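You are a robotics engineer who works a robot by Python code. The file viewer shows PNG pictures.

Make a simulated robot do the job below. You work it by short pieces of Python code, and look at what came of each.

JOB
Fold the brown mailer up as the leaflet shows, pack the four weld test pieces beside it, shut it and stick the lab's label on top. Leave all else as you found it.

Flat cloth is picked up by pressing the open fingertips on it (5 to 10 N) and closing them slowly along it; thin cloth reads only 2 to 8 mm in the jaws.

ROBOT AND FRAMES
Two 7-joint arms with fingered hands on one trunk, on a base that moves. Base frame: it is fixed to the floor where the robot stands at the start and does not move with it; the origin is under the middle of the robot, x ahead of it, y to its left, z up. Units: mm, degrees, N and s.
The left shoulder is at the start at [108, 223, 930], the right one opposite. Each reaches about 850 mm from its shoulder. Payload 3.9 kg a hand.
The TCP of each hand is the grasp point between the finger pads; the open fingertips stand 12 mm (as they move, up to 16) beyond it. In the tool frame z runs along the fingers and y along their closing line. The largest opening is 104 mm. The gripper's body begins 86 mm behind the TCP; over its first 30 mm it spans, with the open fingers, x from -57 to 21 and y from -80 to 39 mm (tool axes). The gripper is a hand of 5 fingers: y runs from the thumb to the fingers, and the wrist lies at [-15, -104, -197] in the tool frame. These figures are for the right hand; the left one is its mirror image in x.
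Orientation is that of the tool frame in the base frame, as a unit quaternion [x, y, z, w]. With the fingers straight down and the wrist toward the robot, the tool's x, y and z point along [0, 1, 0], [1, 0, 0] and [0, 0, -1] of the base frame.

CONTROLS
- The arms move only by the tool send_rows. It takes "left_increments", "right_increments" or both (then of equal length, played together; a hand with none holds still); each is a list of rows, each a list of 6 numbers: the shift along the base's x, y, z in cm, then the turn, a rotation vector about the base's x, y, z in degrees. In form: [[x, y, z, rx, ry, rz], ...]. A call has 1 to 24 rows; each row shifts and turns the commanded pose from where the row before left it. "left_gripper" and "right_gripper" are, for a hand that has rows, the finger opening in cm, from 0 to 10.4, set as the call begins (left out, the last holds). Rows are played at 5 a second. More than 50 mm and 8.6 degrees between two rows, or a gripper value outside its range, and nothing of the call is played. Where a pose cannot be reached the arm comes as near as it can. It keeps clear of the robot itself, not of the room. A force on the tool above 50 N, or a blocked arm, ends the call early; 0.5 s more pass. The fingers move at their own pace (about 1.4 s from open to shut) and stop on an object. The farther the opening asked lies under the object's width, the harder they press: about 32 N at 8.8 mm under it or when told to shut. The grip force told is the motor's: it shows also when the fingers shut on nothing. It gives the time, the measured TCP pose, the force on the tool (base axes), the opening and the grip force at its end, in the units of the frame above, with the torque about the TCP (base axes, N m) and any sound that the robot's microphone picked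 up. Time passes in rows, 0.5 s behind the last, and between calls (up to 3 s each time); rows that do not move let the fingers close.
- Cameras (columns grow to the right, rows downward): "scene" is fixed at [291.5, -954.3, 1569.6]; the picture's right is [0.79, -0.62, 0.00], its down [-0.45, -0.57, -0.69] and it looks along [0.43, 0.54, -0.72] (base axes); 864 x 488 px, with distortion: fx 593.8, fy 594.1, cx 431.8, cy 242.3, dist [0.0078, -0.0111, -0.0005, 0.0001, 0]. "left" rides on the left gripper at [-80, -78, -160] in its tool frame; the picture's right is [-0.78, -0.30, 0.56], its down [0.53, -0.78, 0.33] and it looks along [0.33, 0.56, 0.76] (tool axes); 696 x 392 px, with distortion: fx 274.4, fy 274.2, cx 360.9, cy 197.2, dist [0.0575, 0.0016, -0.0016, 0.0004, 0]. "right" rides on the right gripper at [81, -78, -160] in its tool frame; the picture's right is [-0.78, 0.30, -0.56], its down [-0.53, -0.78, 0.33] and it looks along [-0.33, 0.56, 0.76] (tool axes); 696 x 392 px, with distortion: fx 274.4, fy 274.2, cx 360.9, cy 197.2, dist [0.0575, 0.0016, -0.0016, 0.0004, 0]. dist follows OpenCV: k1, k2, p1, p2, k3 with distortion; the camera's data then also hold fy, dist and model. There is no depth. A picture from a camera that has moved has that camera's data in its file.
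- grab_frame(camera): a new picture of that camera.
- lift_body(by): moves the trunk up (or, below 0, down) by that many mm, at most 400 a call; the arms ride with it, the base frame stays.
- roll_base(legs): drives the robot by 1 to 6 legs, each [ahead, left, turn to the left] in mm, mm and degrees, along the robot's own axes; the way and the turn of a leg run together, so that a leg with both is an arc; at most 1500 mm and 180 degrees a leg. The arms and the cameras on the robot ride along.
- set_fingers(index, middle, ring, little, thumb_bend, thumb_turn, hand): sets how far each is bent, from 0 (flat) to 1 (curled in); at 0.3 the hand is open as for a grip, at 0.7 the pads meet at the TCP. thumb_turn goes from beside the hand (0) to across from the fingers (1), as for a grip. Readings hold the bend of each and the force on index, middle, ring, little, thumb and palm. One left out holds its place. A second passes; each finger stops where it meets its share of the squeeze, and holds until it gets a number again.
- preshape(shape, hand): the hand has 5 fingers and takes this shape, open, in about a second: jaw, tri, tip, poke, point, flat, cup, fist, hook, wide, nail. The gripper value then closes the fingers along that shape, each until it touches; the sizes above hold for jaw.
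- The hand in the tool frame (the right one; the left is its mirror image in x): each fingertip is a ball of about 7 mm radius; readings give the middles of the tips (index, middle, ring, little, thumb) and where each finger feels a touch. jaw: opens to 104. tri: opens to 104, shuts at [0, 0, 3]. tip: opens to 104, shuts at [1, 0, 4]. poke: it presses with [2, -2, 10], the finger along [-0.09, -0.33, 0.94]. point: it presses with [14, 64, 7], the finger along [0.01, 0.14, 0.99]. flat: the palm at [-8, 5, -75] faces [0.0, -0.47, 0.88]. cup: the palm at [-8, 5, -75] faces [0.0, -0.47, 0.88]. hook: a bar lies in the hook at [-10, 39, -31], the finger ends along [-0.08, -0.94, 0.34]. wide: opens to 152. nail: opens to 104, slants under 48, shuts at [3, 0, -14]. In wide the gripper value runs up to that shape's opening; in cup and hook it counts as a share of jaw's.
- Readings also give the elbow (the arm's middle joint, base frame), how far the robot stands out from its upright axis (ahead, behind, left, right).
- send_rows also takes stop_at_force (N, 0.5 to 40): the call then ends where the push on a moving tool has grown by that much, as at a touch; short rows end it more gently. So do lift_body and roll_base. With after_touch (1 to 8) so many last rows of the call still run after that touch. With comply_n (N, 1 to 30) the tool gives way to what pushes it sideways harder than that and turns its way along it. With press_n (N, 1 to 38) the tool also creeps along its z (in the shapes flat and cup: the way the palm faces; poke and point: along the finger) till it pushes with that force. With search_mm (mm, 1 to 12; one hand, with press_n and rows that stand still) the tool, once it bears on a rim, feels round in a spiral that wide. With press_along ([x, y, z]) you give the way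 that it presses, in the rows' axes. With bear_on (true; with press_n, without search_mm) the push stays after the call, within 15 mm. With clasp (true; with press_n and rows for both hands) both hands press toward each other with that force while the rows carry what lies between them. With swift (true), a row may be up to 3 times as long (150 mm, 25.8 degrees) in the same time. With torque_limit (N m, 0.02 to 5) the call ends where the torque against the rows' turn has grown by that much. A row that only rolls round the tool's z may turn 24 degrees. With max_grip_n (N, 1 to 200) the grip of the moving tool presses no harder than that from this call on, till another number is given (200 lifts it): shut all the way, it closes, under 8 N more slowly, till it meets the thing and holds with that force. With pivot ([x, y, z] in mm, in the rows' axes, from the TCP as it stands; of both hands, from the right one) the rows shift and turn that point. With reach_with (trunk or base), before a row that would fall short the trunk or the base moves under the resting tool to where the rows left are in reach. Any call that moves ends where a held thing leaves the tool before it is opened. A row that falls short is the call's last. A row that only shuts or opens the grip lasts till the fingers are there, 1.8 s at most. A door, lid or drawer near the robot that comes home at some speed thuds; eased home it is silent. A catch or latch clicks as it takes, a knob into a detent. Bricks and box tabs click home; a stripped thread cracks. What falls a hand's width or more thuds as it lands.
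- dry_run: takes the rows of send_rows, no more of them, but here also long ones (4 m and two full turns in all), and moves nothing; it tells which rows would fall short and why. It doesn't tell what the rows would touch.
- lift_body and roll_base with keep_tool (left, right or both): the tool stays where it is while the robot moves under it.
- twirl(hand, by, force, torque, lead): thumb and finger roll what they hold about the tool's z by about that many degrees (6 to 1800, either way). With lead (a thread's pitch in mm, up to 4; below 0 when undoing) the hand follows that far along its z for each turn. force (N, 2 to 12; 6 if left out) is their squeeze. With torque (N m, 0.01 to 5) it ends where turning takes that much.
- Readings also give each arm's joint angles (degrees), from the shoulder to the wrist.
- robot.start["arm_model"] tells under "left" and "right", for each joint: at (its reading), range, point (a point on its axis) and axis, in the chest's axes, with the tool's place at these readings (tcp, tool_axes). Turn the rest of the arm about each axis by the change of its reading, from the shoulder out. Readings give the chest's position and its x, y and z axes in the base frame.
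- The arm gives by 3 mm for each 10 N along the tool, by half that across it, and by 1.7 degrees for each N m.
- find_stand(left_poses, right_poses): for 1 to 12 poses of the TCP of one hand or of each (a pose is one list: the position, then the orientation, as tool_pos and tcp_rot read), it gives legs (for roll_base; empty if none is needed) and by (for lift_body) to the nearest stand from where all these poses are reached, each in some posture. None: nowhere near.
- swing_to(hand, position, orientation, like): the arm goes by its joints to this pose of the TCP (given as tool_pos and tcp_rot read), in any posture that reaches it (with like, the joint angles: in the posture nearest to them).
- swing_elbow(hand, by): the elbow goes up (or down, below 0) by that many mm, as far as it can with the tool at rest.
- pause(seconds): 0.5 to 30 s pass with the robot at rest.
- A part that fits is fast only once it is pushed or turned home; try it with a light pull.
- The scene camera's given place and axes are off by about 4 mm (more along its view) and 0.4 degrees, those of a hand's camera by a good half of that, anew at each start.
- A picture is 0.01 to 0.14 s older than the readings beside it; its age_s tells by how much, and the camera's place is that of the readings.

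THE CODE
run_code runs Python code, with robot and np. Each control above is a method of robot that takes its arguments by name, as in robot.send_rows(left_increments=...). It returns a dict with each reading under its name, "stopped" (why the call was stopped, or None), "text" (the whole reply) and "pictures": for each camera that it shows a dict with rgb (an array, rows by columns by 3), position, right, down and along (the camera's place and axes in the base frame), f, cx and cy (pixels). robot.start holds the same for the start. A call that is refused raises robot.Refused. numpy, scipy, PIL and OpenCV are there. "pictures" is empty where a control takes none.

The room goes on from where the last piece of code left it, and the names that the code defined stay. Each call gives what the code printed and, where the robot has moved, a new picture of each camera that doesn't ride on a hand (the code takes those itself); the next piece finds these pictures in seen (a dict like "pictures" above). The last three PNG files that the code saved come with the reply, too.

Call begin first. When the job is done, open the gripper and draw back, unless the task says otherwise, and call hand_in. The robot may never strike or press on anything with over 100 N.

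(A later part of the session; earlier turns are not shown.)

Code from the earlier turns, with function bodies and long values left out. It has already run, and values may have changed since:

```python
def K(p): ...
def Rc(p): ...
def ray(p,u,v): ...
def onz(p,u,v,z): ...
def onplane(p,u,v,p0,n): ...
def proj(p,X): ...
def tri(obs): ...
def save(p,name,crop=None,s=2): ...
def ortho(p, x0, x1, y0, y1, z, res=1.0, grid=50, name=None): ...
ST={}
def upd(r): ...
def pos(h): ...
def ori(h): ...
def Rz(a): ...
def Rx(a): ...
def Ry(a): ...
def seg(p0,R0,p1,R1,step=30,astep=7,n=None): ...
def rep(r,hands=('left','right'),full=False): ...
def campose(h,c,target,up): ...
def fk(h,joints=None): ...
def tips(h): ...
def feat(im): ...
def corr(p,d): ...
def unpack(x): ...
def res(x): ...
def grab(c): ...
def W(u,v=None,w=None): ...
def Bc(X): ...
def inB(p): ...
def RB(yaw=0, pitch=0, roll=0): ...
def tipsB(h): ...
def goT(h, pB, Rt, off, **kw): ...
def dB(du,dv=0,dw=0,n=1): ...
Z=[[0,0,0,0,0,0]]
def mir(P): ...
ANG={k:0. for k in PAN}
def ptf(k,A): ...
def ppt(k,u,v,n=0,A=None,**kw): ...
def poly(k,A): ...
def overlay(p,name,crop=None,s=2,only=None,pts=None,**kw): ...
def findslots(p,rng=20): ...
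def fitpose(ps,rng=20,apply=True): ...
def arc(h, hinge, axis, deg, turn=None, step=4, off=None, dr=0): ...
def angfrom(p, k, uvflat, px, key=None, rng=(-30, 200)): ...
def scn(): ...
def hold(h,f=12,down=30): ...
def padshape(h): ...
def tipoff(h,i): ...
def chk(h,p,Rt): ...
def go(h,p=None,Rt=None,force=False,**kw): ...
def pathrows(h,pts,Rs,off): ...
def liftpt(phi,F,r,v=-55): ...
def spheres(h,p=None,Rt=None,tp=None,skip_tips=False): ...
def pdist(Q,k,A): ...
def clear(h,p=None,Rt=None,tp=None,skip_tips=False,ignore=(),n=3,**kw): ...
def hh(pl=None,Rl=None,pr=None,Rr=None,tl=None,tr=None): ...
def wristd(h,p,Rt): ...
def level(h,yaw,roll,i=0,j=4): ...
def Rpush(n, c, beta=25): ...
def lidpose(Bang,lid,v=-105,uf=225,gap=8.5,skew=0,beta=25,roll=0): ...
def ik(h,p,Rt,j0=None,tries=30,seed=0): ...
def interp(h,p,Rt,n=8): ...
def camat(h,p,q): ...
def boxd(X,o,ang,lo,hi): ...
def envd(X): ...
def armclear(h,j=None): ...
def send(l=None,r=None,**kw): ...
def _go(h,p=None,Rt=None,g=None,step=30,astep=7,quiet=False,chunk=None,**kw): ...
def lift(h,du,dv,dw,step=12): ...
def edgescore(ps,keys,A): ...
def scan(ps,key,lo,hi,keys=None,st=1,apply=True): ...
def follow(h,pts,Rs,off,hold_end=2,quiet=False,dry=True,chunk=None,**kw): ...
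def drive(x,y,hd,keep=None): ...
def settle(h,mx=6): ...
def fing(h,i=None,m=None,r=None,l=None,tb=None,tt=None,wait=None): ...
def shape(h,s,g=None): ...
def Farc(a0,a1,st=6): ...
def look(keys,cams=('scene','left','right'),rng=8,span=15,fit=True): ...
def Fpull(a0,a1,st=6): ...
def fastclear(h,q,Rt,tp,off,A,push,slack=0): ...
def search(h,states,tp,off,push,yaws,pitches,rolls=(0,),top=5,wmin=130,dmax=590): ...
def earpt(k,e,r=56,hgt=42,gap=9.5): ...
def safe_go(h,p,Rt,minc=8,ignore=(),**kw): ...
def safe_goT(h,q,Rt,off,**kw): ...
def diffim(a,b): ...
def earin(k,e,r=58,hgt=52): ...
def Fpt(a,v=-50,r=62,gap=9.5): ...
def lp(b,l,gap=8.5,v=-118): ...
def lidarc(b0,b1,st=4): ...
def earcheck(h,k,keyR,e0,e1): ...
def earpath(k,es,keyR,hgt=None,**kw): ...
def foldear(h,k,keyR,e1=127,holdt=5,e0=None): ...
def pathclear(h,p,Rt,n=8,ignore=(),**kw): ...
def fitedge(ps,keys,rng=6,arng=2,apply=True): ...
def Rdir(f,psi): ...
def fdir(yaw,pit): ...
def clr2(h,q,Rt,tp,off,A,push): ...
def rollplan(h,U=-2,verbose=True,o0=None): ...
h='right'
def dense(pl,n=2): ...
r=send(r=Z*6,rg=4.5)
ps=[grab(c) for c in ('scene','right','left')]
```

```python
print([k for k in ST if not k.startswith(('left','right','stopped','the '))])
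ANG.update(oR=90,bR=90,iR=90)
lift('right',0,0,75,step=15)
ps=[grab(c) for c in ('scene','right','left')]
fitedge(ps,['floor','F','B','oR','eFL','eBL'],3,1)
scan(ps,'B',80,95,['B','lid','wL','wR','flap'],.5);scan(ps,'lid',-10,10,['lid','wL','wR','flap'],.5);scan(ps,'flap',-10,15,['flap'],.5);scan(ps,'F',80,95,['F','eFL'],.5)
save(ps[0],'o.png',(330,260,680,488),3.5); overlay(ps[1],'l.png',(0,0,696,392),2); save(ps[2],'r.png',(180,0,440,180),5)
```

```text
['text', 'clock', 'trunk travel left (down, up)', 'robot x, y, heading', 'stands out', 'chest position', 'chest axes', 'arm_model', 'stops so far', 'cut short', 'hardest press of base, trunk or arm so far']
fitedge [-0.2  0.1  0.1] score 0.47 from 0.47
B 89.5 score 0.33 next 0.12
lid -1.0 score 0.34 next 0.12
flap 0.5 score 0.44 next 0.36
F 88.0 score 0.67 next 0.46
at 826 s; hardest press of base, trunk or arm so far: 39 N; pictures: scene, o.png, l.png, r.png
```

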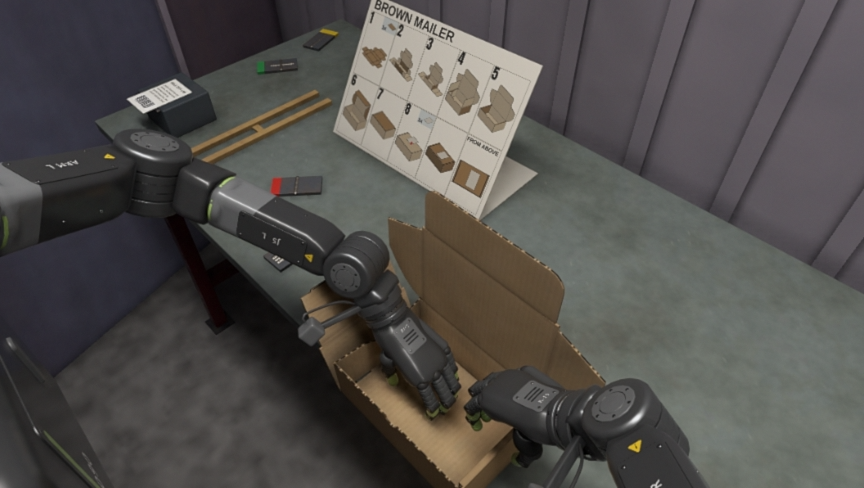

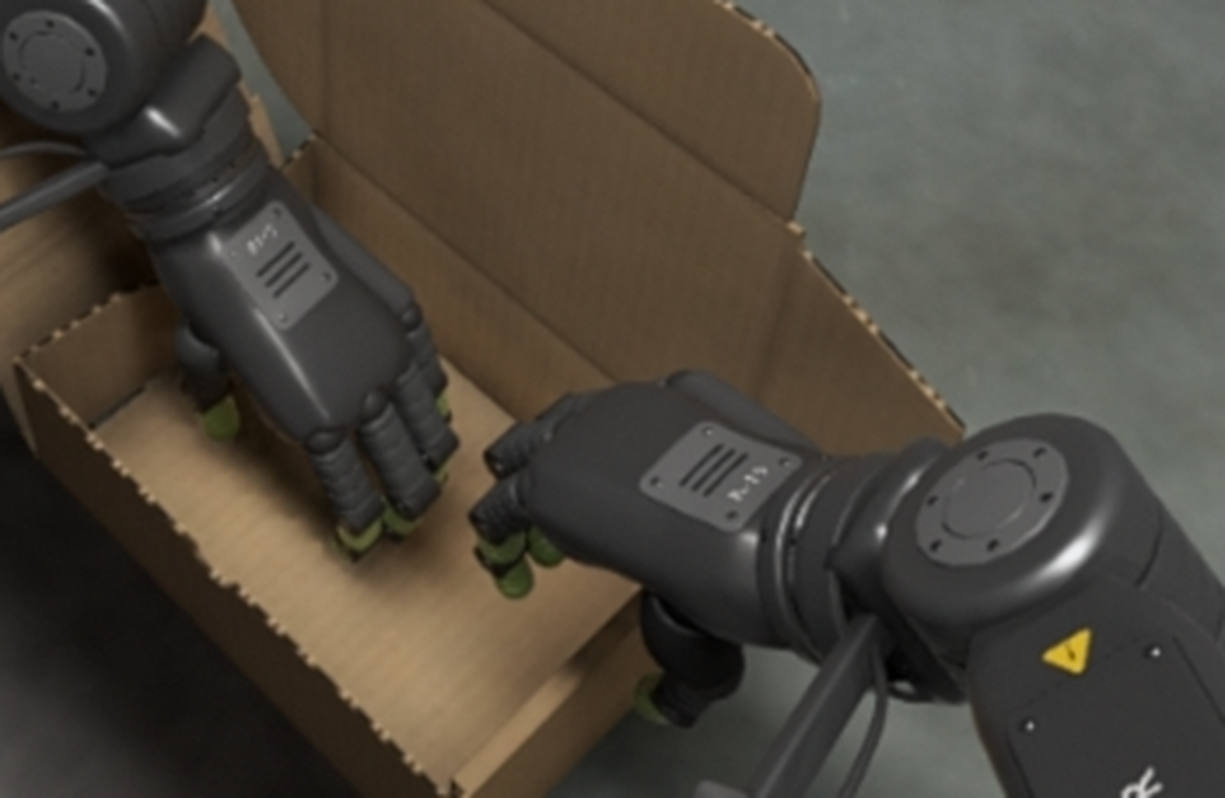

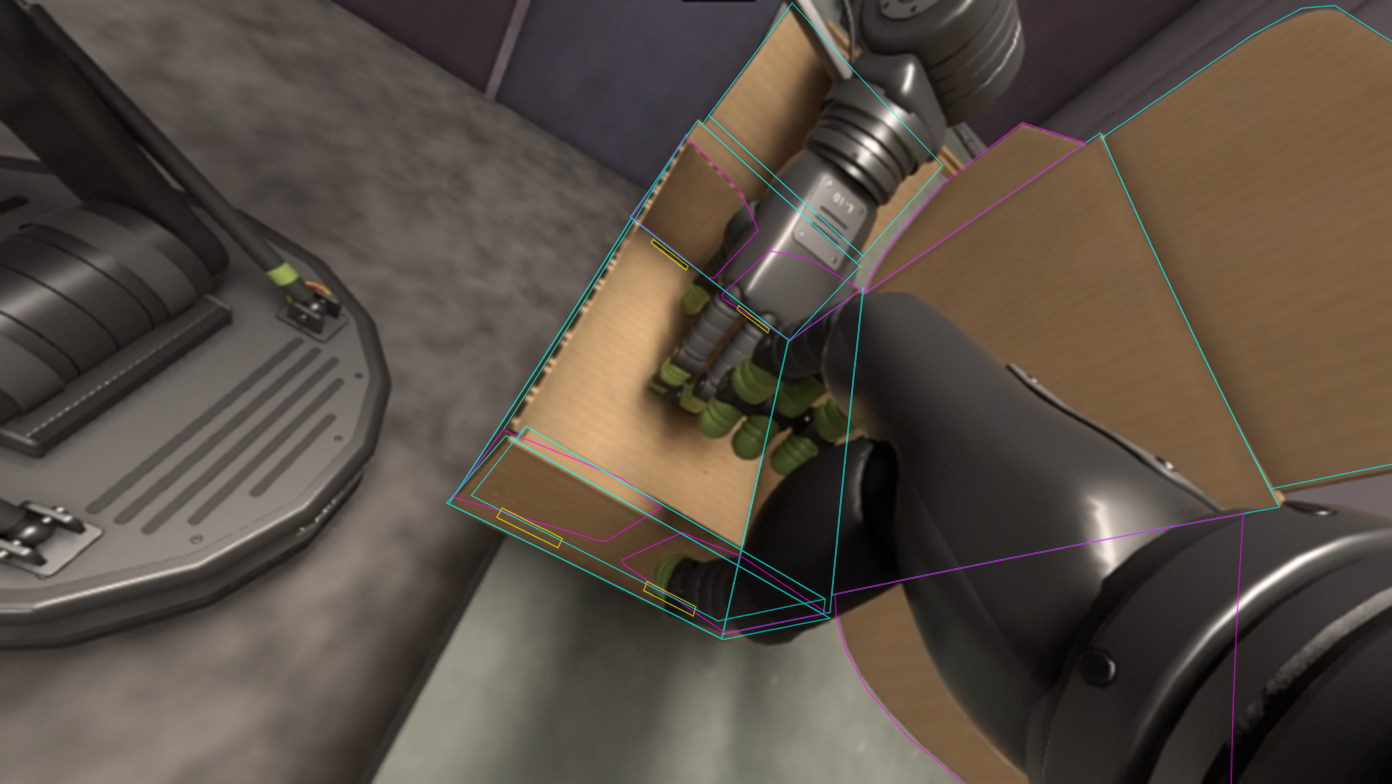

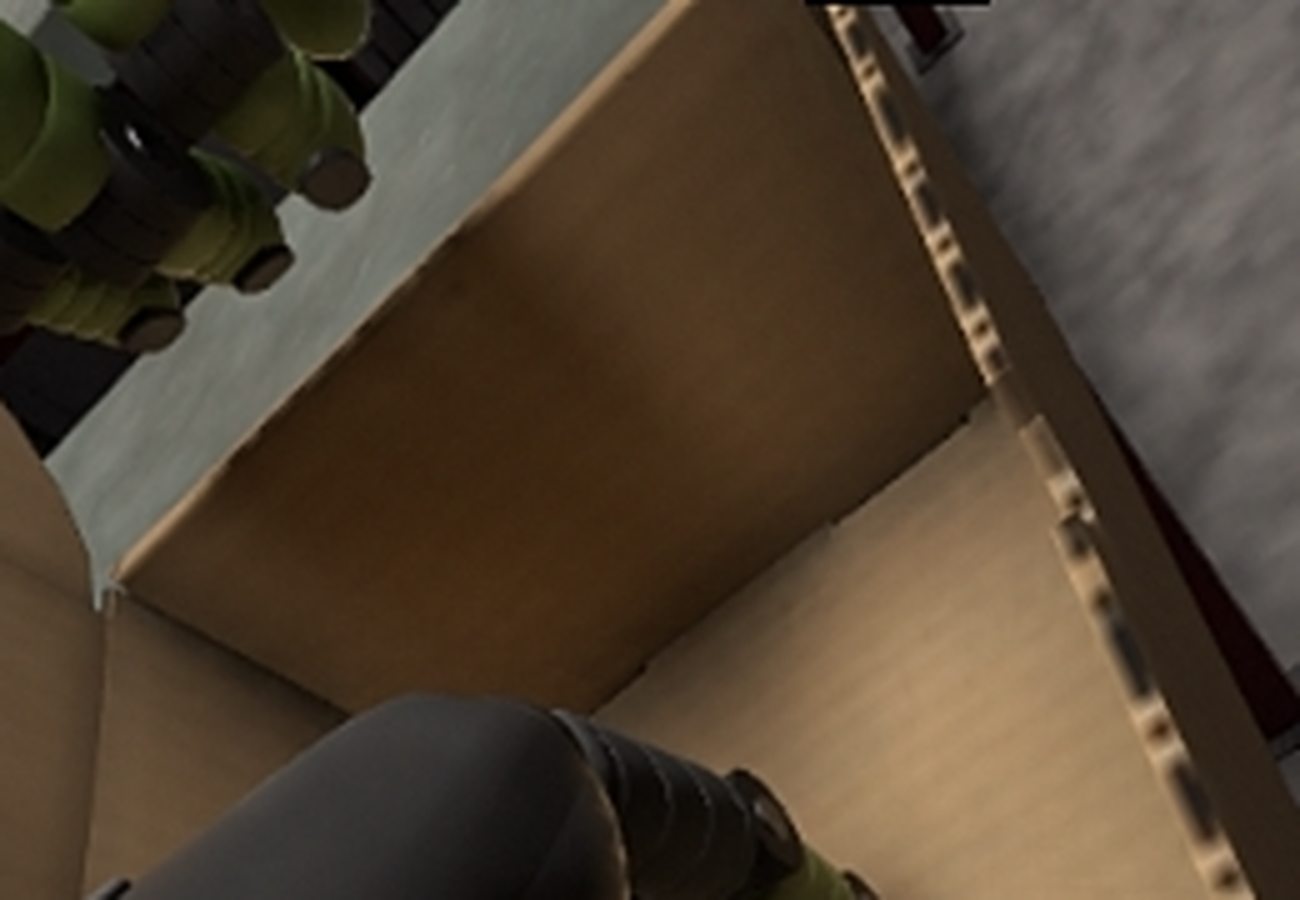

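```python
ANG.update(eFR=90,eBR=90)
lift('right',-10,-40,10,step=20)
lift('left',0,0,30)
safe_go('left',W(-10,30,120),ori('left'),minc=5)
safe_go('left',W(-40,40,205),ori('left'),minc=5)
pl=grab('left')
safe_go('left',W(-50,280,215),ori('left'),minc=5)
send(r=Z*2,rg=6.0,quiet=True); settle('right')
Rrr=level('right',85,0,0,4)
safe_go('right',W(-10,-37,120),Rrr,minc=5)
safe_go('right',W(-10,-37,26),Rrr,minc=5,step=20)
hold('right',25,20)
shape('left','jaw',10.4); fing('left',tb=0.68)
ps=[grab(c) for c in ('scene','right','left')]
fitedge(ps,['floor','F','B','oR','eFL','eBL'],3,1); scan(ps,'oL',50,80,['oL','iL'],.5)
overlay(ps[0],'o.png',(250,160,730,488),2.5); save(pl,'l.png')
```

```text
t=845 stopped=None
  right pos [ 541.7 -667.1  794.8] F [-3.2 -2.8 25.4] gap 60.2 gf 0.1 ff [3.3, 6.6, 0.1, 0.0, 15.1, 0.0]
  TEXT: right joints allow a turn about the tool's z of: [10.0, -290.0] | heard: click, click | hardest press of base, trunk or arm so far: 39 N | stops so far: 3
[[-11.3   2.   10. ]
 [  6.3   0.8  10.3]
 [ 22.   -0.2  14.5]
 [ 36.9   1.1  26.8]
 [-11.9 -75.3  10.7]]
left bend [0.31, 0.3, 0.3, 0.3, 0.69, 0.98] tips [[-5.1, 57.5, 3.0], [11.0, 59.3, 4.7], [26.9, 59.9, 1.1], [43.1, 56.7, -18.8], [-5.5, -11.1, 1.9]]
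fitedge [ 0.1  0.6 -0.2] score 0.48 from 0.48
oL 66.0 score 0.38 next 0.32
at 852 s; hardest press of base, trunk or arm so far: 39 N; pictures: scene, o.png, l.png
```

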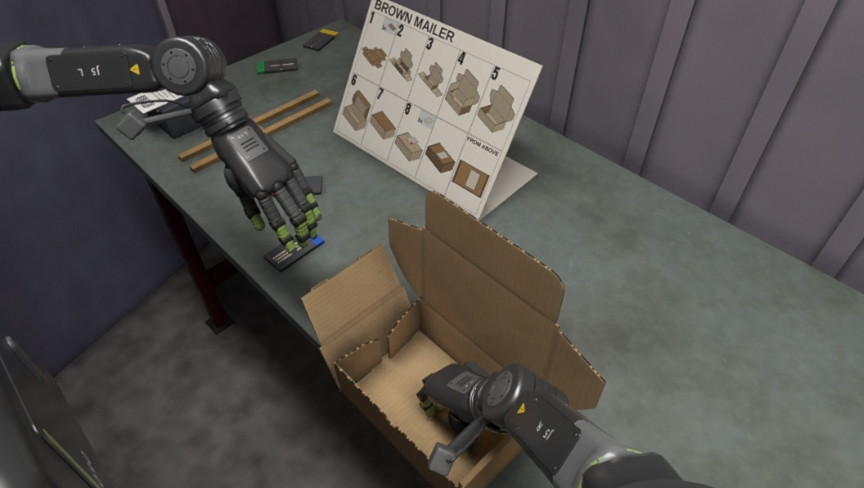

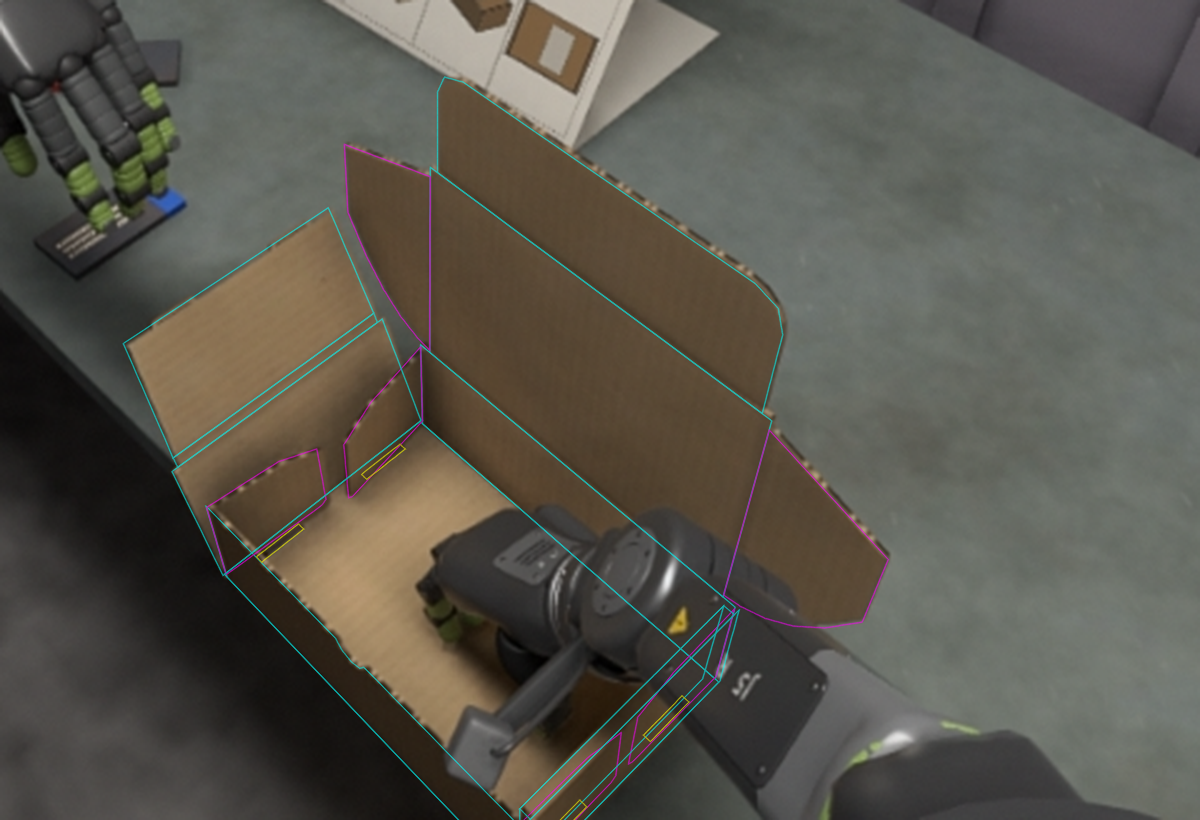

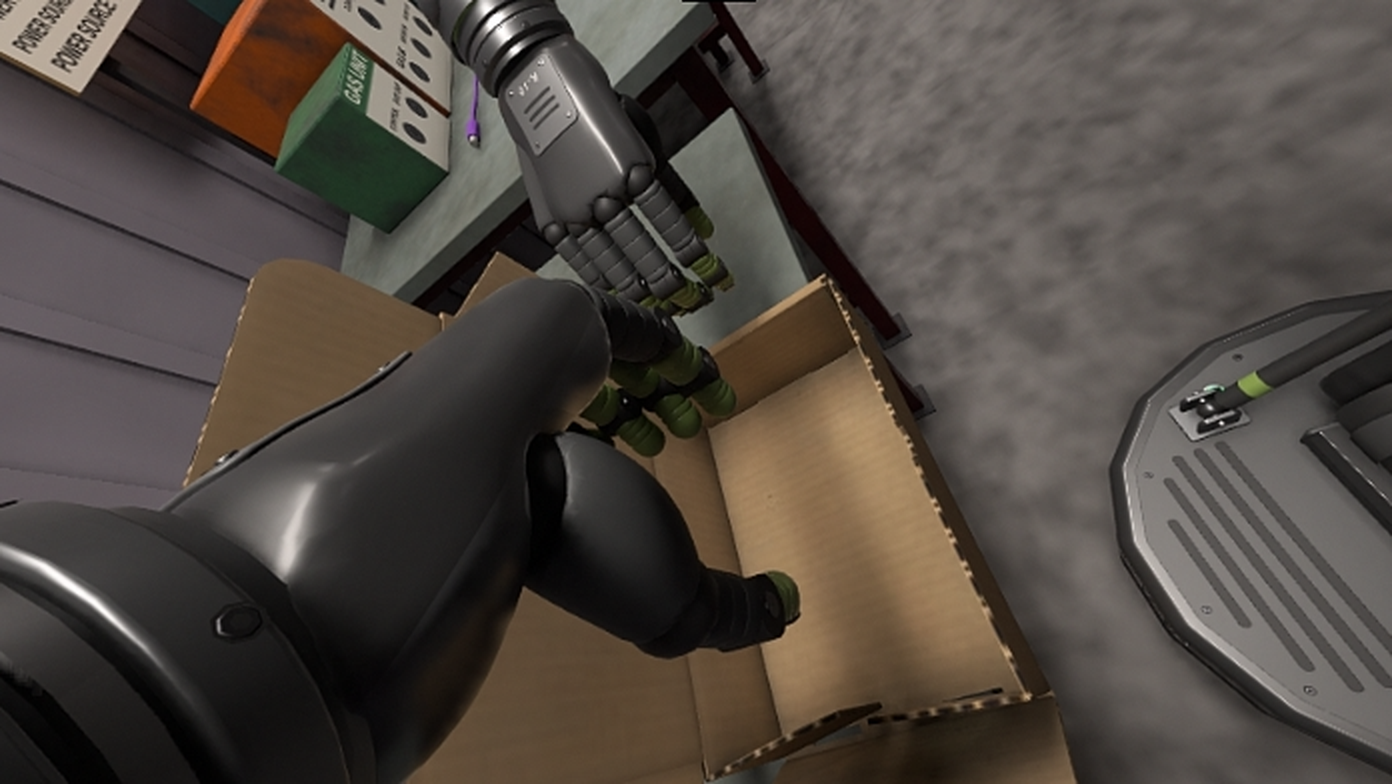

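```python
_upd=upd; HEARD=[(845,'click, click')]
def upd(r):
    for l in r['text'].split('\n'):
        if l.startswith('heard'): HEARD.append((r['clock'],l)); print('  ** t=%.1f %s'%(r['clock'],l))
    return _upd(r)
h='left'
plan,offm=rollplan('left')
for i in (0,5,9,15):
    q,Rt,A,ph=plan[i]; p=W(q)-Rt.apply(offm); s=ik(h,p,Rt,ST[h+'_joint angles'],tries=4)
    print(i,chk(h,p,Rt)[:22],[(x[0],x[2],armclear(h,x[1])) for x in s[:2]])
```

```text
0 [ -2. 208. 121.] thumb [-19. 266.  82.] [(4, 'iL', 'mid'), (68, 'wL', 'mid')] wrist [  2. 458. 188.] 507 191
0 [ -2. 190. 131.] thumb [-19. 249.  92.] [(7, 'iL', 'mid'), (56, 'wL', 'mid')] wrist [  2. 441. 199.] 496 179
0 [ -2. 161. 141.] thumb [-18. 218.  99.] [(12, 'iL', 'mid'), (44, 'wL', 'mid')] wrist [  2. 414. 199.] 488 158
5 [ -2. 131. 144.] thumb [-19. 187. 101.] [(17, 'iL', 'mid'), (42, 'wL', 'pip')] wrist [  2. 386. 193.] 483 134
20 [ -2. 112. 141.] thumb [-19. 166.  96.] [(19, 'iL', 'mid'), (41, 'wL', 'mcp')] wrist [  2. 368. 182.] 485 115
35 [ -2.  99. 135.] thumb [-19. 153.  89.] [(19, 'iL', 'mid'), (38, 'wL', 'mcp')] wrist [  2. 356. 171.] 489 101
50 [ -2.  89. 126.] thumb [-18. 141.  79.] [(17, 'iL', 'mid'), (37, 'bL', 'mid')] wrist [  2. 346. 158.] 495 88
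65 [ -2.  82. 115.] thumb [-18. 135.  68.] [(13, 'iL', 'mid'), (29, 'bL', 'mid')] wrist [  2. 340. 147.] 500 79
80 [ -2.  78. 104.] thumb [-19. 131.  58.] [(10, 'iL', 'mid'), (21, 'bL', 'pip')] wrist [  2. 335. 140.] 503 70
90 [-2. 76. 96.] thumb [-19. 132.  53.] [(7, 'iL', 'mid'), (16, 'bL', 'pip')] wrist [  2. 331. 145.] 500 64
101 [-2. 73. 87.] thumb [-19. 132.  48.] [(5, 'iL', 'mid'), (12, 'bL', 'pip')] wrist [  2. 324. 154.] 494 56
109 [-2. 69. 79.] thumb [-19. 132.  46.] [(4, 'iL', 'mid'), (11, 'bL', 'pip')] wrist [  2. 311. 172.] 483 49
117 [-2. 66. 70.] thumb [-18. 131.  44.] [(4, 'iL', 'mid'), (13, 'bL', 'pip')] wrist [  2. 297. 188.] 474 42
124 [-2. 64. 60.] thumb [-19. 132.  41.] [(3, 'iL', 'mid'), (13, 'bL', 'prox')] wrist [  2. 281. 201.] 467 36
131 [-2. 62. 50.] thumb [-18. 131.  38.] [(3, 'iL', 'mid'), (12, 'bL', 'prox')] wrist [  2. 264. 213.] 462 33
135 [-2. 61. 42.] thumb [-19. 131.  36.] [(3, 'iL', 'mid'), (14, 'bL', 'prox')] wrist [  2. 248. 222.] 458 32
0 every row is in reach
 [(52, array([ 234., -112., 1097.]), [(130, 'table'), (309, 'leaflet')]), (40, array([ 263., -110., 1144.]), [(132, 'table'), (307, 'leaflet')])]
5 every row is in reach
 [(58, array([ 262., -144., 1060.]), [(117, 'table'), (307, 'leaflet')]), (44, array([ 296., -139., 1116.]), [(118, 'table'), (307, 'leaflet')])]
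9 every row is in reach
 [(61, array([ 285., -158., 1062.]), [(92, 'table'), (297, 'leaflet')]), (44, array([ 310., -157., 1097.]), [(91, 'table'), (297, 'leaflet')])]
15 every row is in reach
 [(45, array([ 314., -175., 1073.]), [(171, 'table'), (336, 'leaflet')]), (38, array([ 350., -177., 1142.]), [(167, 'table'), (336, 'leaflet')])]
at 852 s; hardest press of base, trunk or arm so far: 39 N; pictures: scene
```

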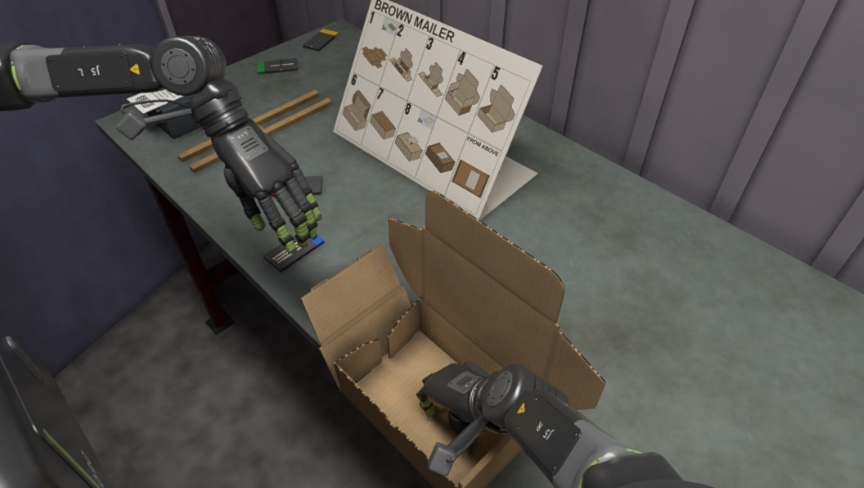

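```python
q0,R0,_,_=plan[0]
safe_goT(h,q0+[-10,40,60],R0,offm,minc=4)
safe_goT(h,q0+[0,10,0],R0,offm,minc=4,step=20)
print(ST['left_joint angles'],ST['left_elbow'],armclear(h))
pts,Rs=dense(plan[0:7],2)
r=follow(h,pts,Rs,offm,stop_at_force=8)
if not r['stopped']:
    pts,Rs=dense(plan[6:13],2); pts=[q+[0,1.5,0] for q in pts]
    r=follow(h,pts,Rs,offm,stop_at_force=8)
ANG.update(plan[12][2]); print(tipsB(h))
ps=[grab(c) for c in ('scene','right','left')]
overlay(ps[0],'o.png',(280,200,630,488),3.5); save(ps[1],'l.png'); overlay(ps[2],'r.png',(0,0,696,392),2);
```

```text
[45.7, 60.1, -68.1, 80.4, -28.7, 65.3, 74.2] [227.9, -114.0, 1088.7] [(138, 'table'), (311, 'leaflet')]
t=862 stopped=None
  left pos [ 521.8 -496.5  868.7] F [-0.7  2.7  1.6] gap 54.0 gf 1.2 ff [0.0, 2.5, 0.1, 0.0, 0.0, 0.0]
  right pos [ 542.6 -665.8  794.7] F [-1.1 -1.9 24. ] gap 57.8 gf 0.5 ff [3.9, 4.6, 0.0, 0.0, 15.4, 0.1]
  TEXT: left joints allow a turn about the tool's z of: [360.0, -260.0] | hardest press of base, trunk or arm so far: 39 N | stops so far: 3
  point at [  0.9  90.4 125.6] [(104, 'table'), (301, 'leaflet')]
t=866 stopped=None
  left pos [ 520.1 -509.8  831.1] F [-0.3 -0.3  1.9] gap 55.2 gf 0.5 ff [0.3, 1.1, 0.1, 0.0, 0.0, 0.0]
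  right pos [ 542.7 -666.   794.7] F [-1.8 -0.1 24.4] gap 57.5 gf 0.3 ff [3.5, 4.6, 0.0, 0.1, 16.1, 0.0]
  TEXT: left joints allow a turn about the tool's z of: [260.0, -180.0] | hardest press of base, trunk or arm so far: 39 N | stops so far: 3
  point at [-2.8 67.  70. ] [(132, 'table'), (319, 'leaflet')]
[[-19.6  69.   72.5]
 [ -2.9  67.   70.6]
 [ 13.1  67.9  73.5]
 [ 29.3  78.9  90.4]
 [-19.1 132.5  43.8]]
at 866 s; hardest press of base, trunk or arm so far: 39 N; pictures: scene, o.png, l.png, r.png
```

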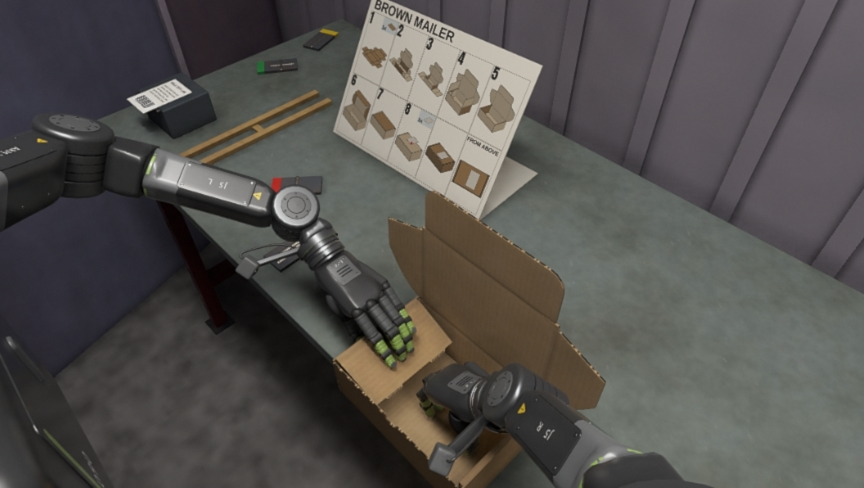

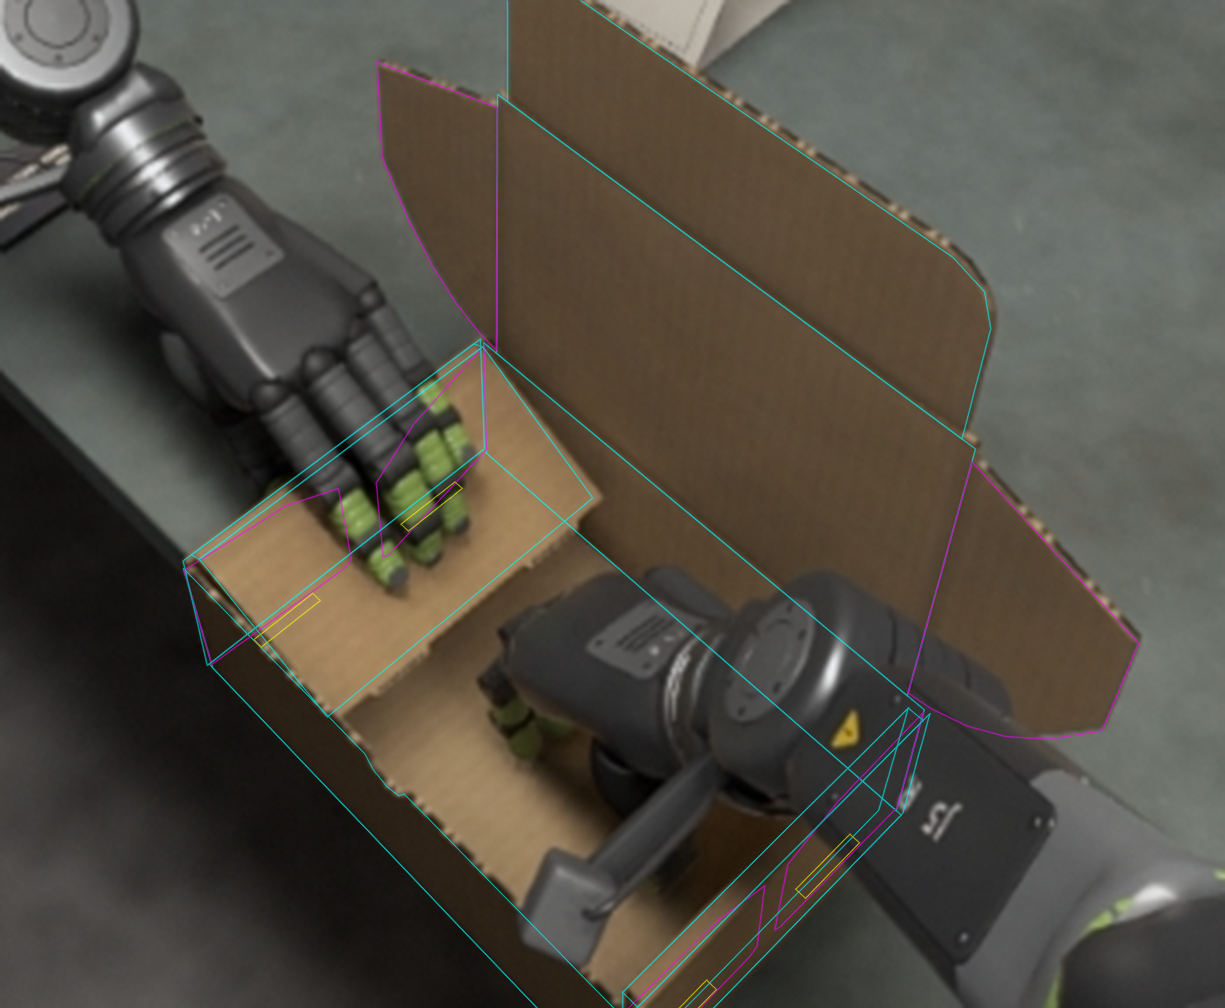

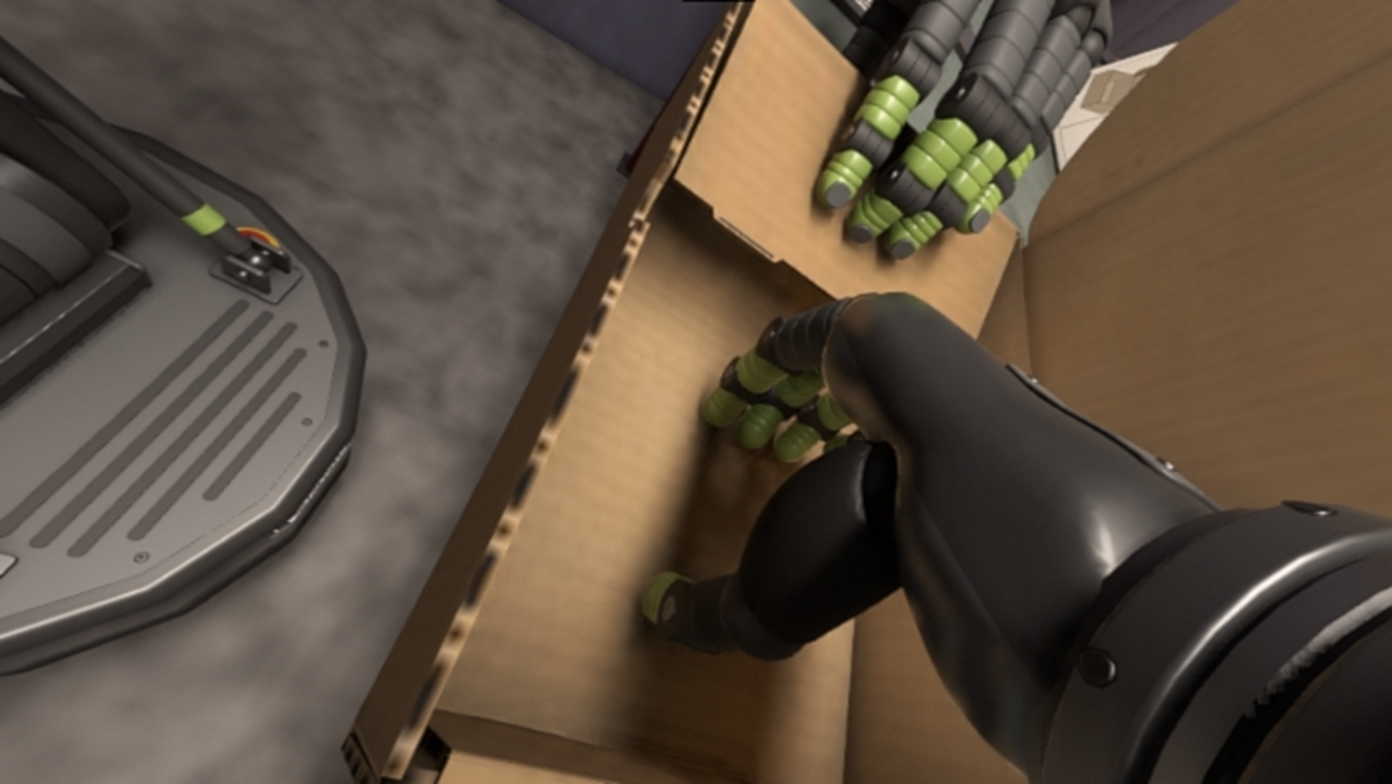

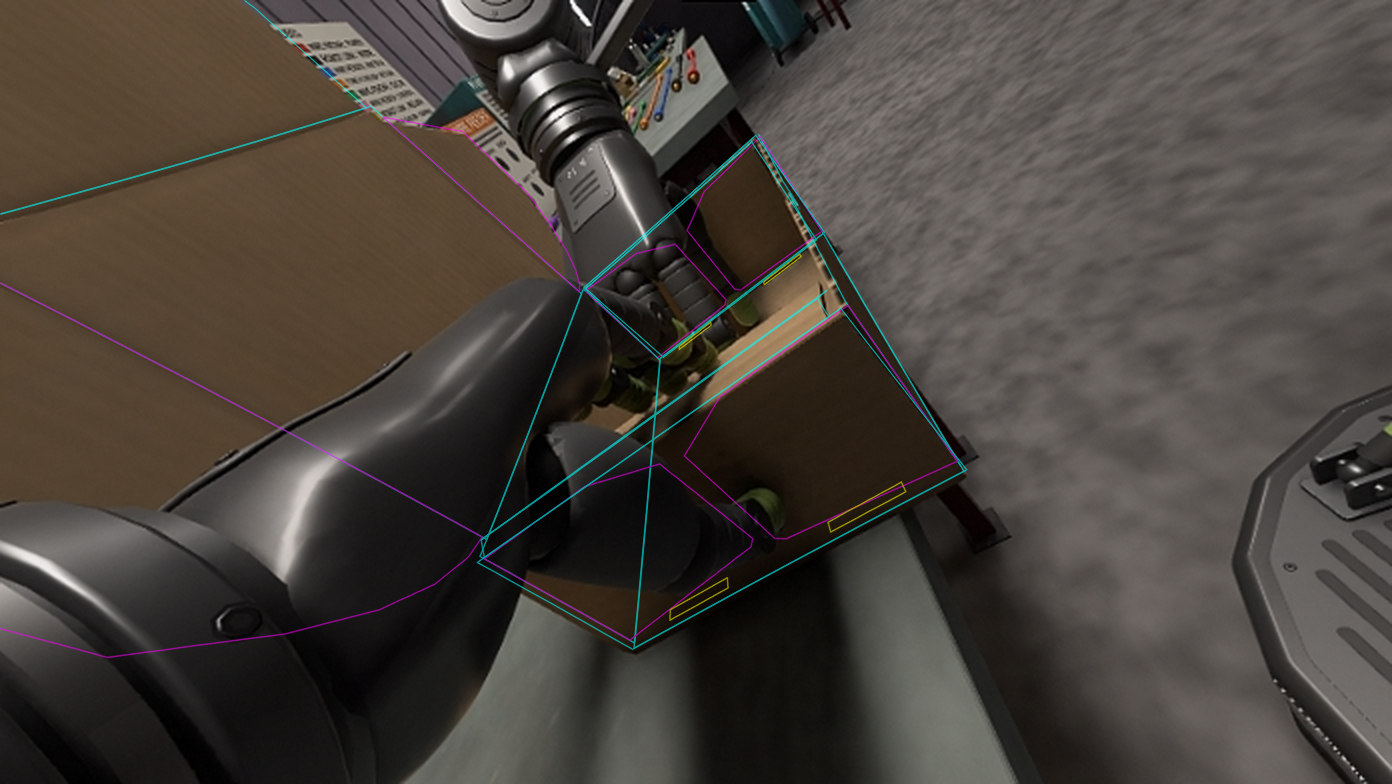

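```python
pts,Rs=dense(plan[12:16],2); pts=[q+[0,1,0] for q in pts]
r=follow(h,pts,Rs,offm,stop_at_force=8)
print(tipsB(h))
if not r['stopped']:
    r=upd(robot.set_fingers(hand=h,index=.48,middle=.48,ring=.48,little=.48)); rep(r); print(tipsB(h))
    r=upd(robot.set_fingers(hand=h,index=.7,middle=.7,ring=.7,little=.62)); rep(r); print(tipsB(h), Bc(pos(h)))
    t=tipsB(h)
    if min(t[0,1],t[1,1])>85:
        r=send(l=Z*10,lg=0.0); print(tipsB(h))
ps=[grab(c) for c in ('scene','right','left')]
save(ps[0],'o.png',(280,200,630,488),3.5); save(ps[1],'l.png'); save(ps[2],'r.png')
```

```text
t=868 stopped=None
  left pos [ 521.1 -511.4  821.1] F [-1.  -0.8  1.7] gap 55.3 gf 1.5 ff [0.6, 1.3, 0.0, 0.0, 0.1, 0.0]
  right pos [ 542.7 -666.1  794.7] F [-2.2 -0.1 25. ] gap 57.5 gf 0.7 ff [3.3, 4.5, 0.0, 0.1, 16.3, 0.0]
  TEXT: left joints allow a turn about the tool's z of: [280.0, -10.0] | hardest press of base, trunk or arm so far: 39 N | stops so far: 3
  point at [-2.  61.9 42.3] [(170, 'table'), (339, 'leaflet')]
[[-18.8  63.1  45.3]
 [ -1.5  62.2  43.7]
 [ 13.9  61.7  45.9]
 [ 30.2  67.1  65.3]
 [-18.3 132.2  36.9]]
t=869 stopped=None
  left pos [ 519.8 -511.8  820. ] F [ 0.3 -4.   0.2] gap 44.7 gf 1.5 ff [0.0, 0.0, 2.9, 0.1, 0.3, 0.0]
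  right pos [ 542.7 -666.2  794.7] F [-0.9 -0.2 25.3] gap 57.1 gf 0.5 ff [3.2, 4.7, 0.1, 0.0, 16.5, 0.0]
  TEXT: hardest press of base, trunk or arm so far: 39 N | stops so far: 3
[[-20.8  72.5  40.6]
 [ -3.6  82.1  40.6]
 [ 13.3  87.4  43.1]
 [ 28.5  84.7  55.2]
 [-19.6 131.9  35.8]]
t=870 stopped=None
  left pos [ 520.2 -516.4  821.3] F [  0.1 -10.8   0.8] gap 18.4 gf 11.7 ff [9.2, 4.5, 3.3, 0.0, 6.6, 0.0]
  right pos [ 541.7 -668.1  795.6] F [-2.3  0.7 23.3] gap 57.7 gf 0.2 ff [2.3, 5.1, 0.0, 0.1, 16.8, 0.0]
  TEXT: hardest press of base, trunk or arm so far: 39 N | stops so far: 3
[[-21.1  96.3  35.1]
 [ -2.3  95.4  34.8]
 [ 14.6  98.5  40.2]
 [ 28.1 101.   54.2]
 [-17.8 130.3  35.3]] [-14.2 116.5  40.3]
t=873 stopped=None
  left pos [ 520.6 -511.8  819. ] F [ 1.9 -2.1  0.4] gap 4.1 gf 32.0 ff [17.9, 5.8, 2.9, 5.7, 29.4, 0.2]
  TEXT: left joints allow a turn about the tool's z of: [280.0, -10.0] | hardest press of base, trunk or arm so far: 39 N | stops so far: 3
[[-21.4 111.9  35.1]
 [ -2.7 110.5  35.4]
 [ 13.5 111.   40.1]
 [ 29.8 111.8  50.6]
 [-18.5 129.7  35.6]]
at 873 s; hardest press of base, trunk or arm so far: 39 N; pictures: scene, o.png, l.png, r.png
```

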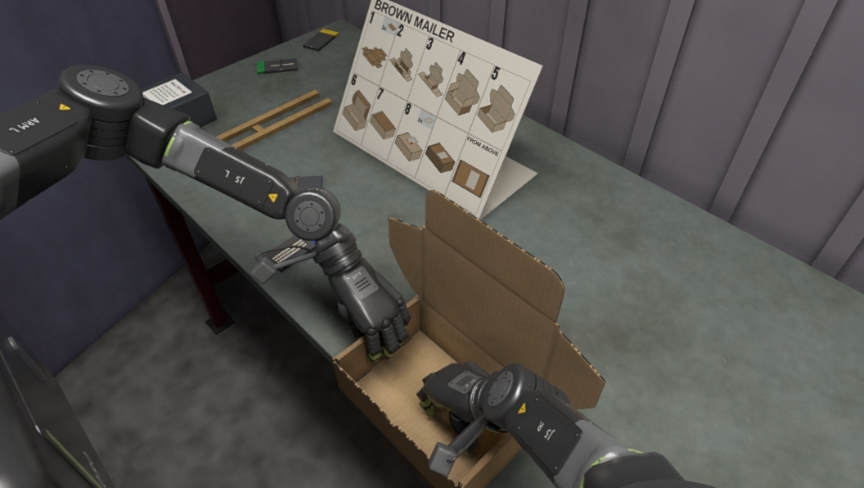

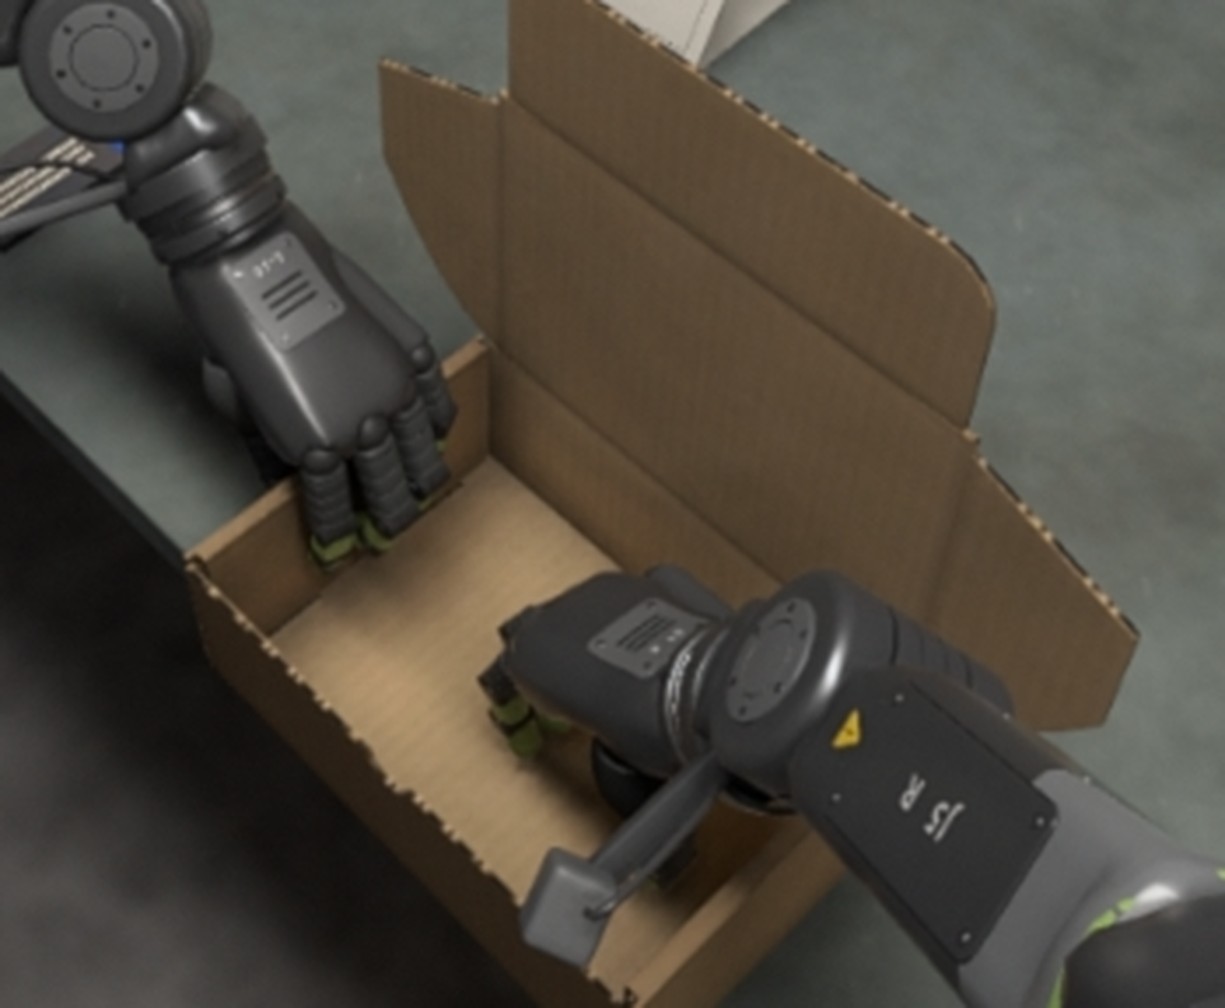

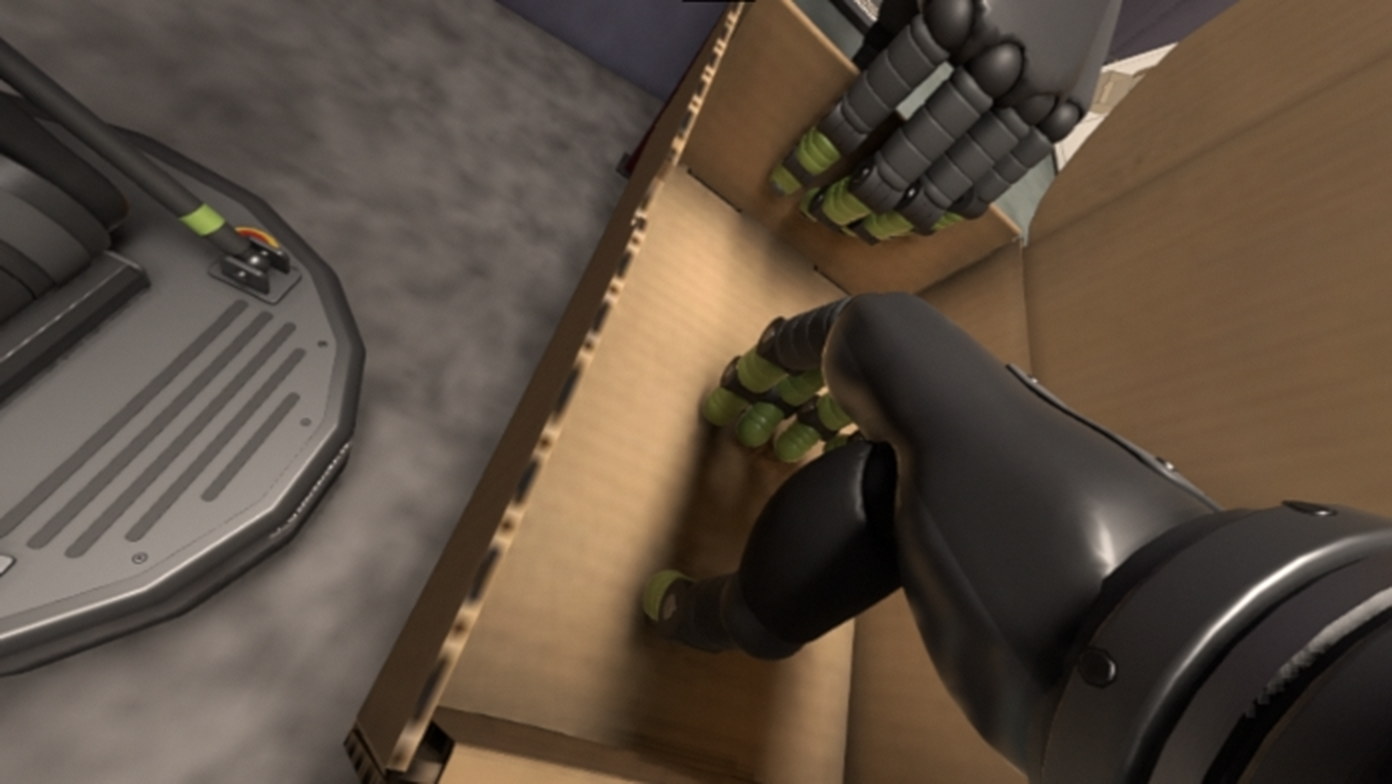

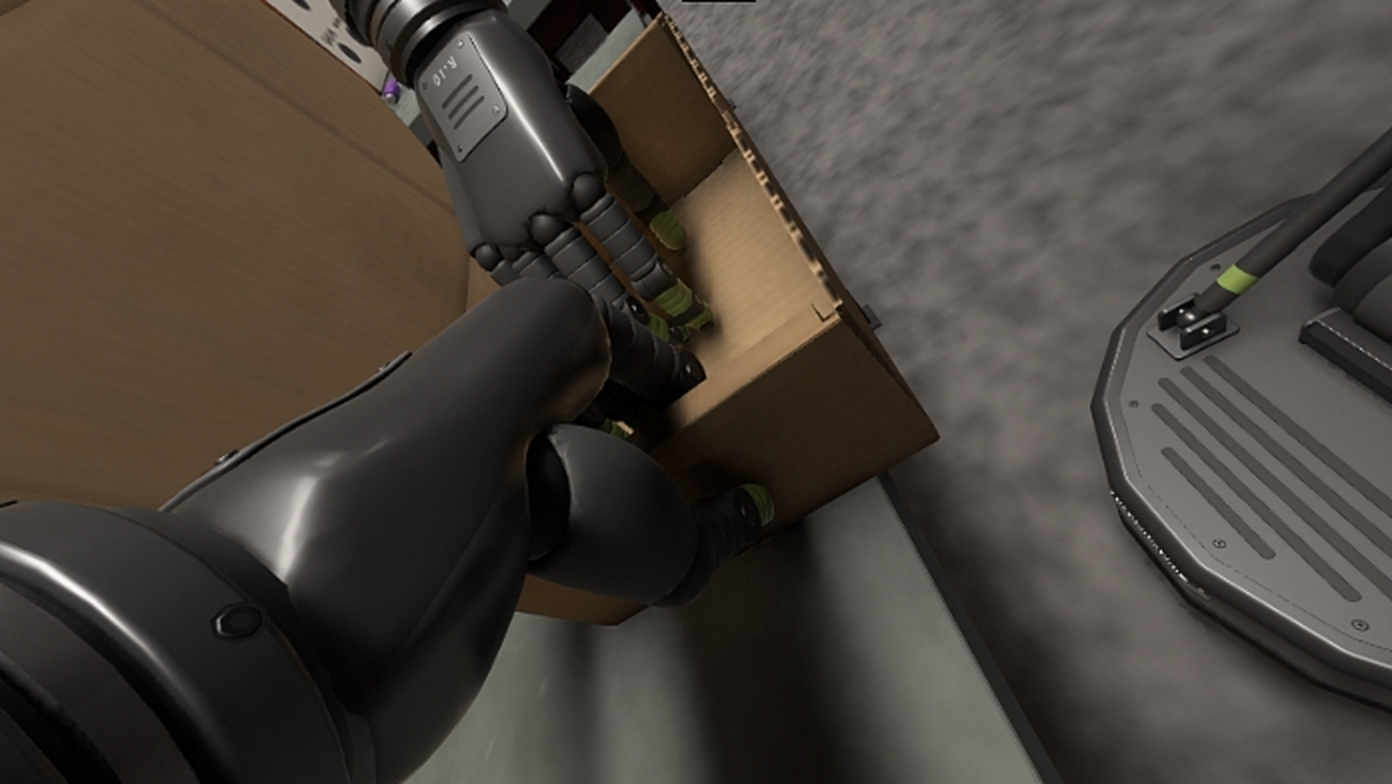

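```python
r=upd(robot.pause(seconds=5)); rep(r)
r=send(l=Z*6,lg=4.5); print(tipsB(h))
ANG.update(oL=90,bL=90,iL=90,eFL=90,eBL=90)
p1=grab('right')
lift('left',0,0,75,step=15)
ps=[grab(c) for c in ('scene','right','left')]
save(ps[0],'o.png',(280,200,630,488),3.5); save(ps[1],'l.png',(300,0,560,180),5); print(HEARD)
```

```text
t=878 stopped=None
  left pos [ 520.6 -512.1  819.2] F [ 2.3 -4.2 -0.4] gap 2.6 gf 31.8 ff [16.2, 2.8, 4.6, 11.2, 31.1, 0.0]
  right pos [ 543.  -666.6  794.6] F [-2.9  1.2 23.8] gap 57.8 gf 0.7 ff [2.5, 5.3, 0.0, 0.1, 16.3, 0.0]
  TEXT: hardest press of base, trunk or arm so far: 39 N | stops so far: 3
t=882 stopped=None
  left pos [ 520.4 -511.6  819.5] F [-0.3 -0.1  0.4] gap 44.2 gf 0.1 ff [0.1, 0.1, 0.1, 0.0, 0.0, 0.0]
  TEXT: left joints allow a turn about the tool's z of: [280.0, -10.0] | hardest press of base, trunk or arm so far: 39 N | stops so far: 3
[[-19.7  90.4  38. ]
 [ -1.2  91.1  37.6]
 [ 13.1  91.   42.2]
 [ 29.2  90.9  54.1]
 [-13.  151.6  32. ]]
[(845, 'click, click')]
at 883 s; hardest press of base, trunk or arm so far: 39 N; pictures: scene, o.png, l.png
```

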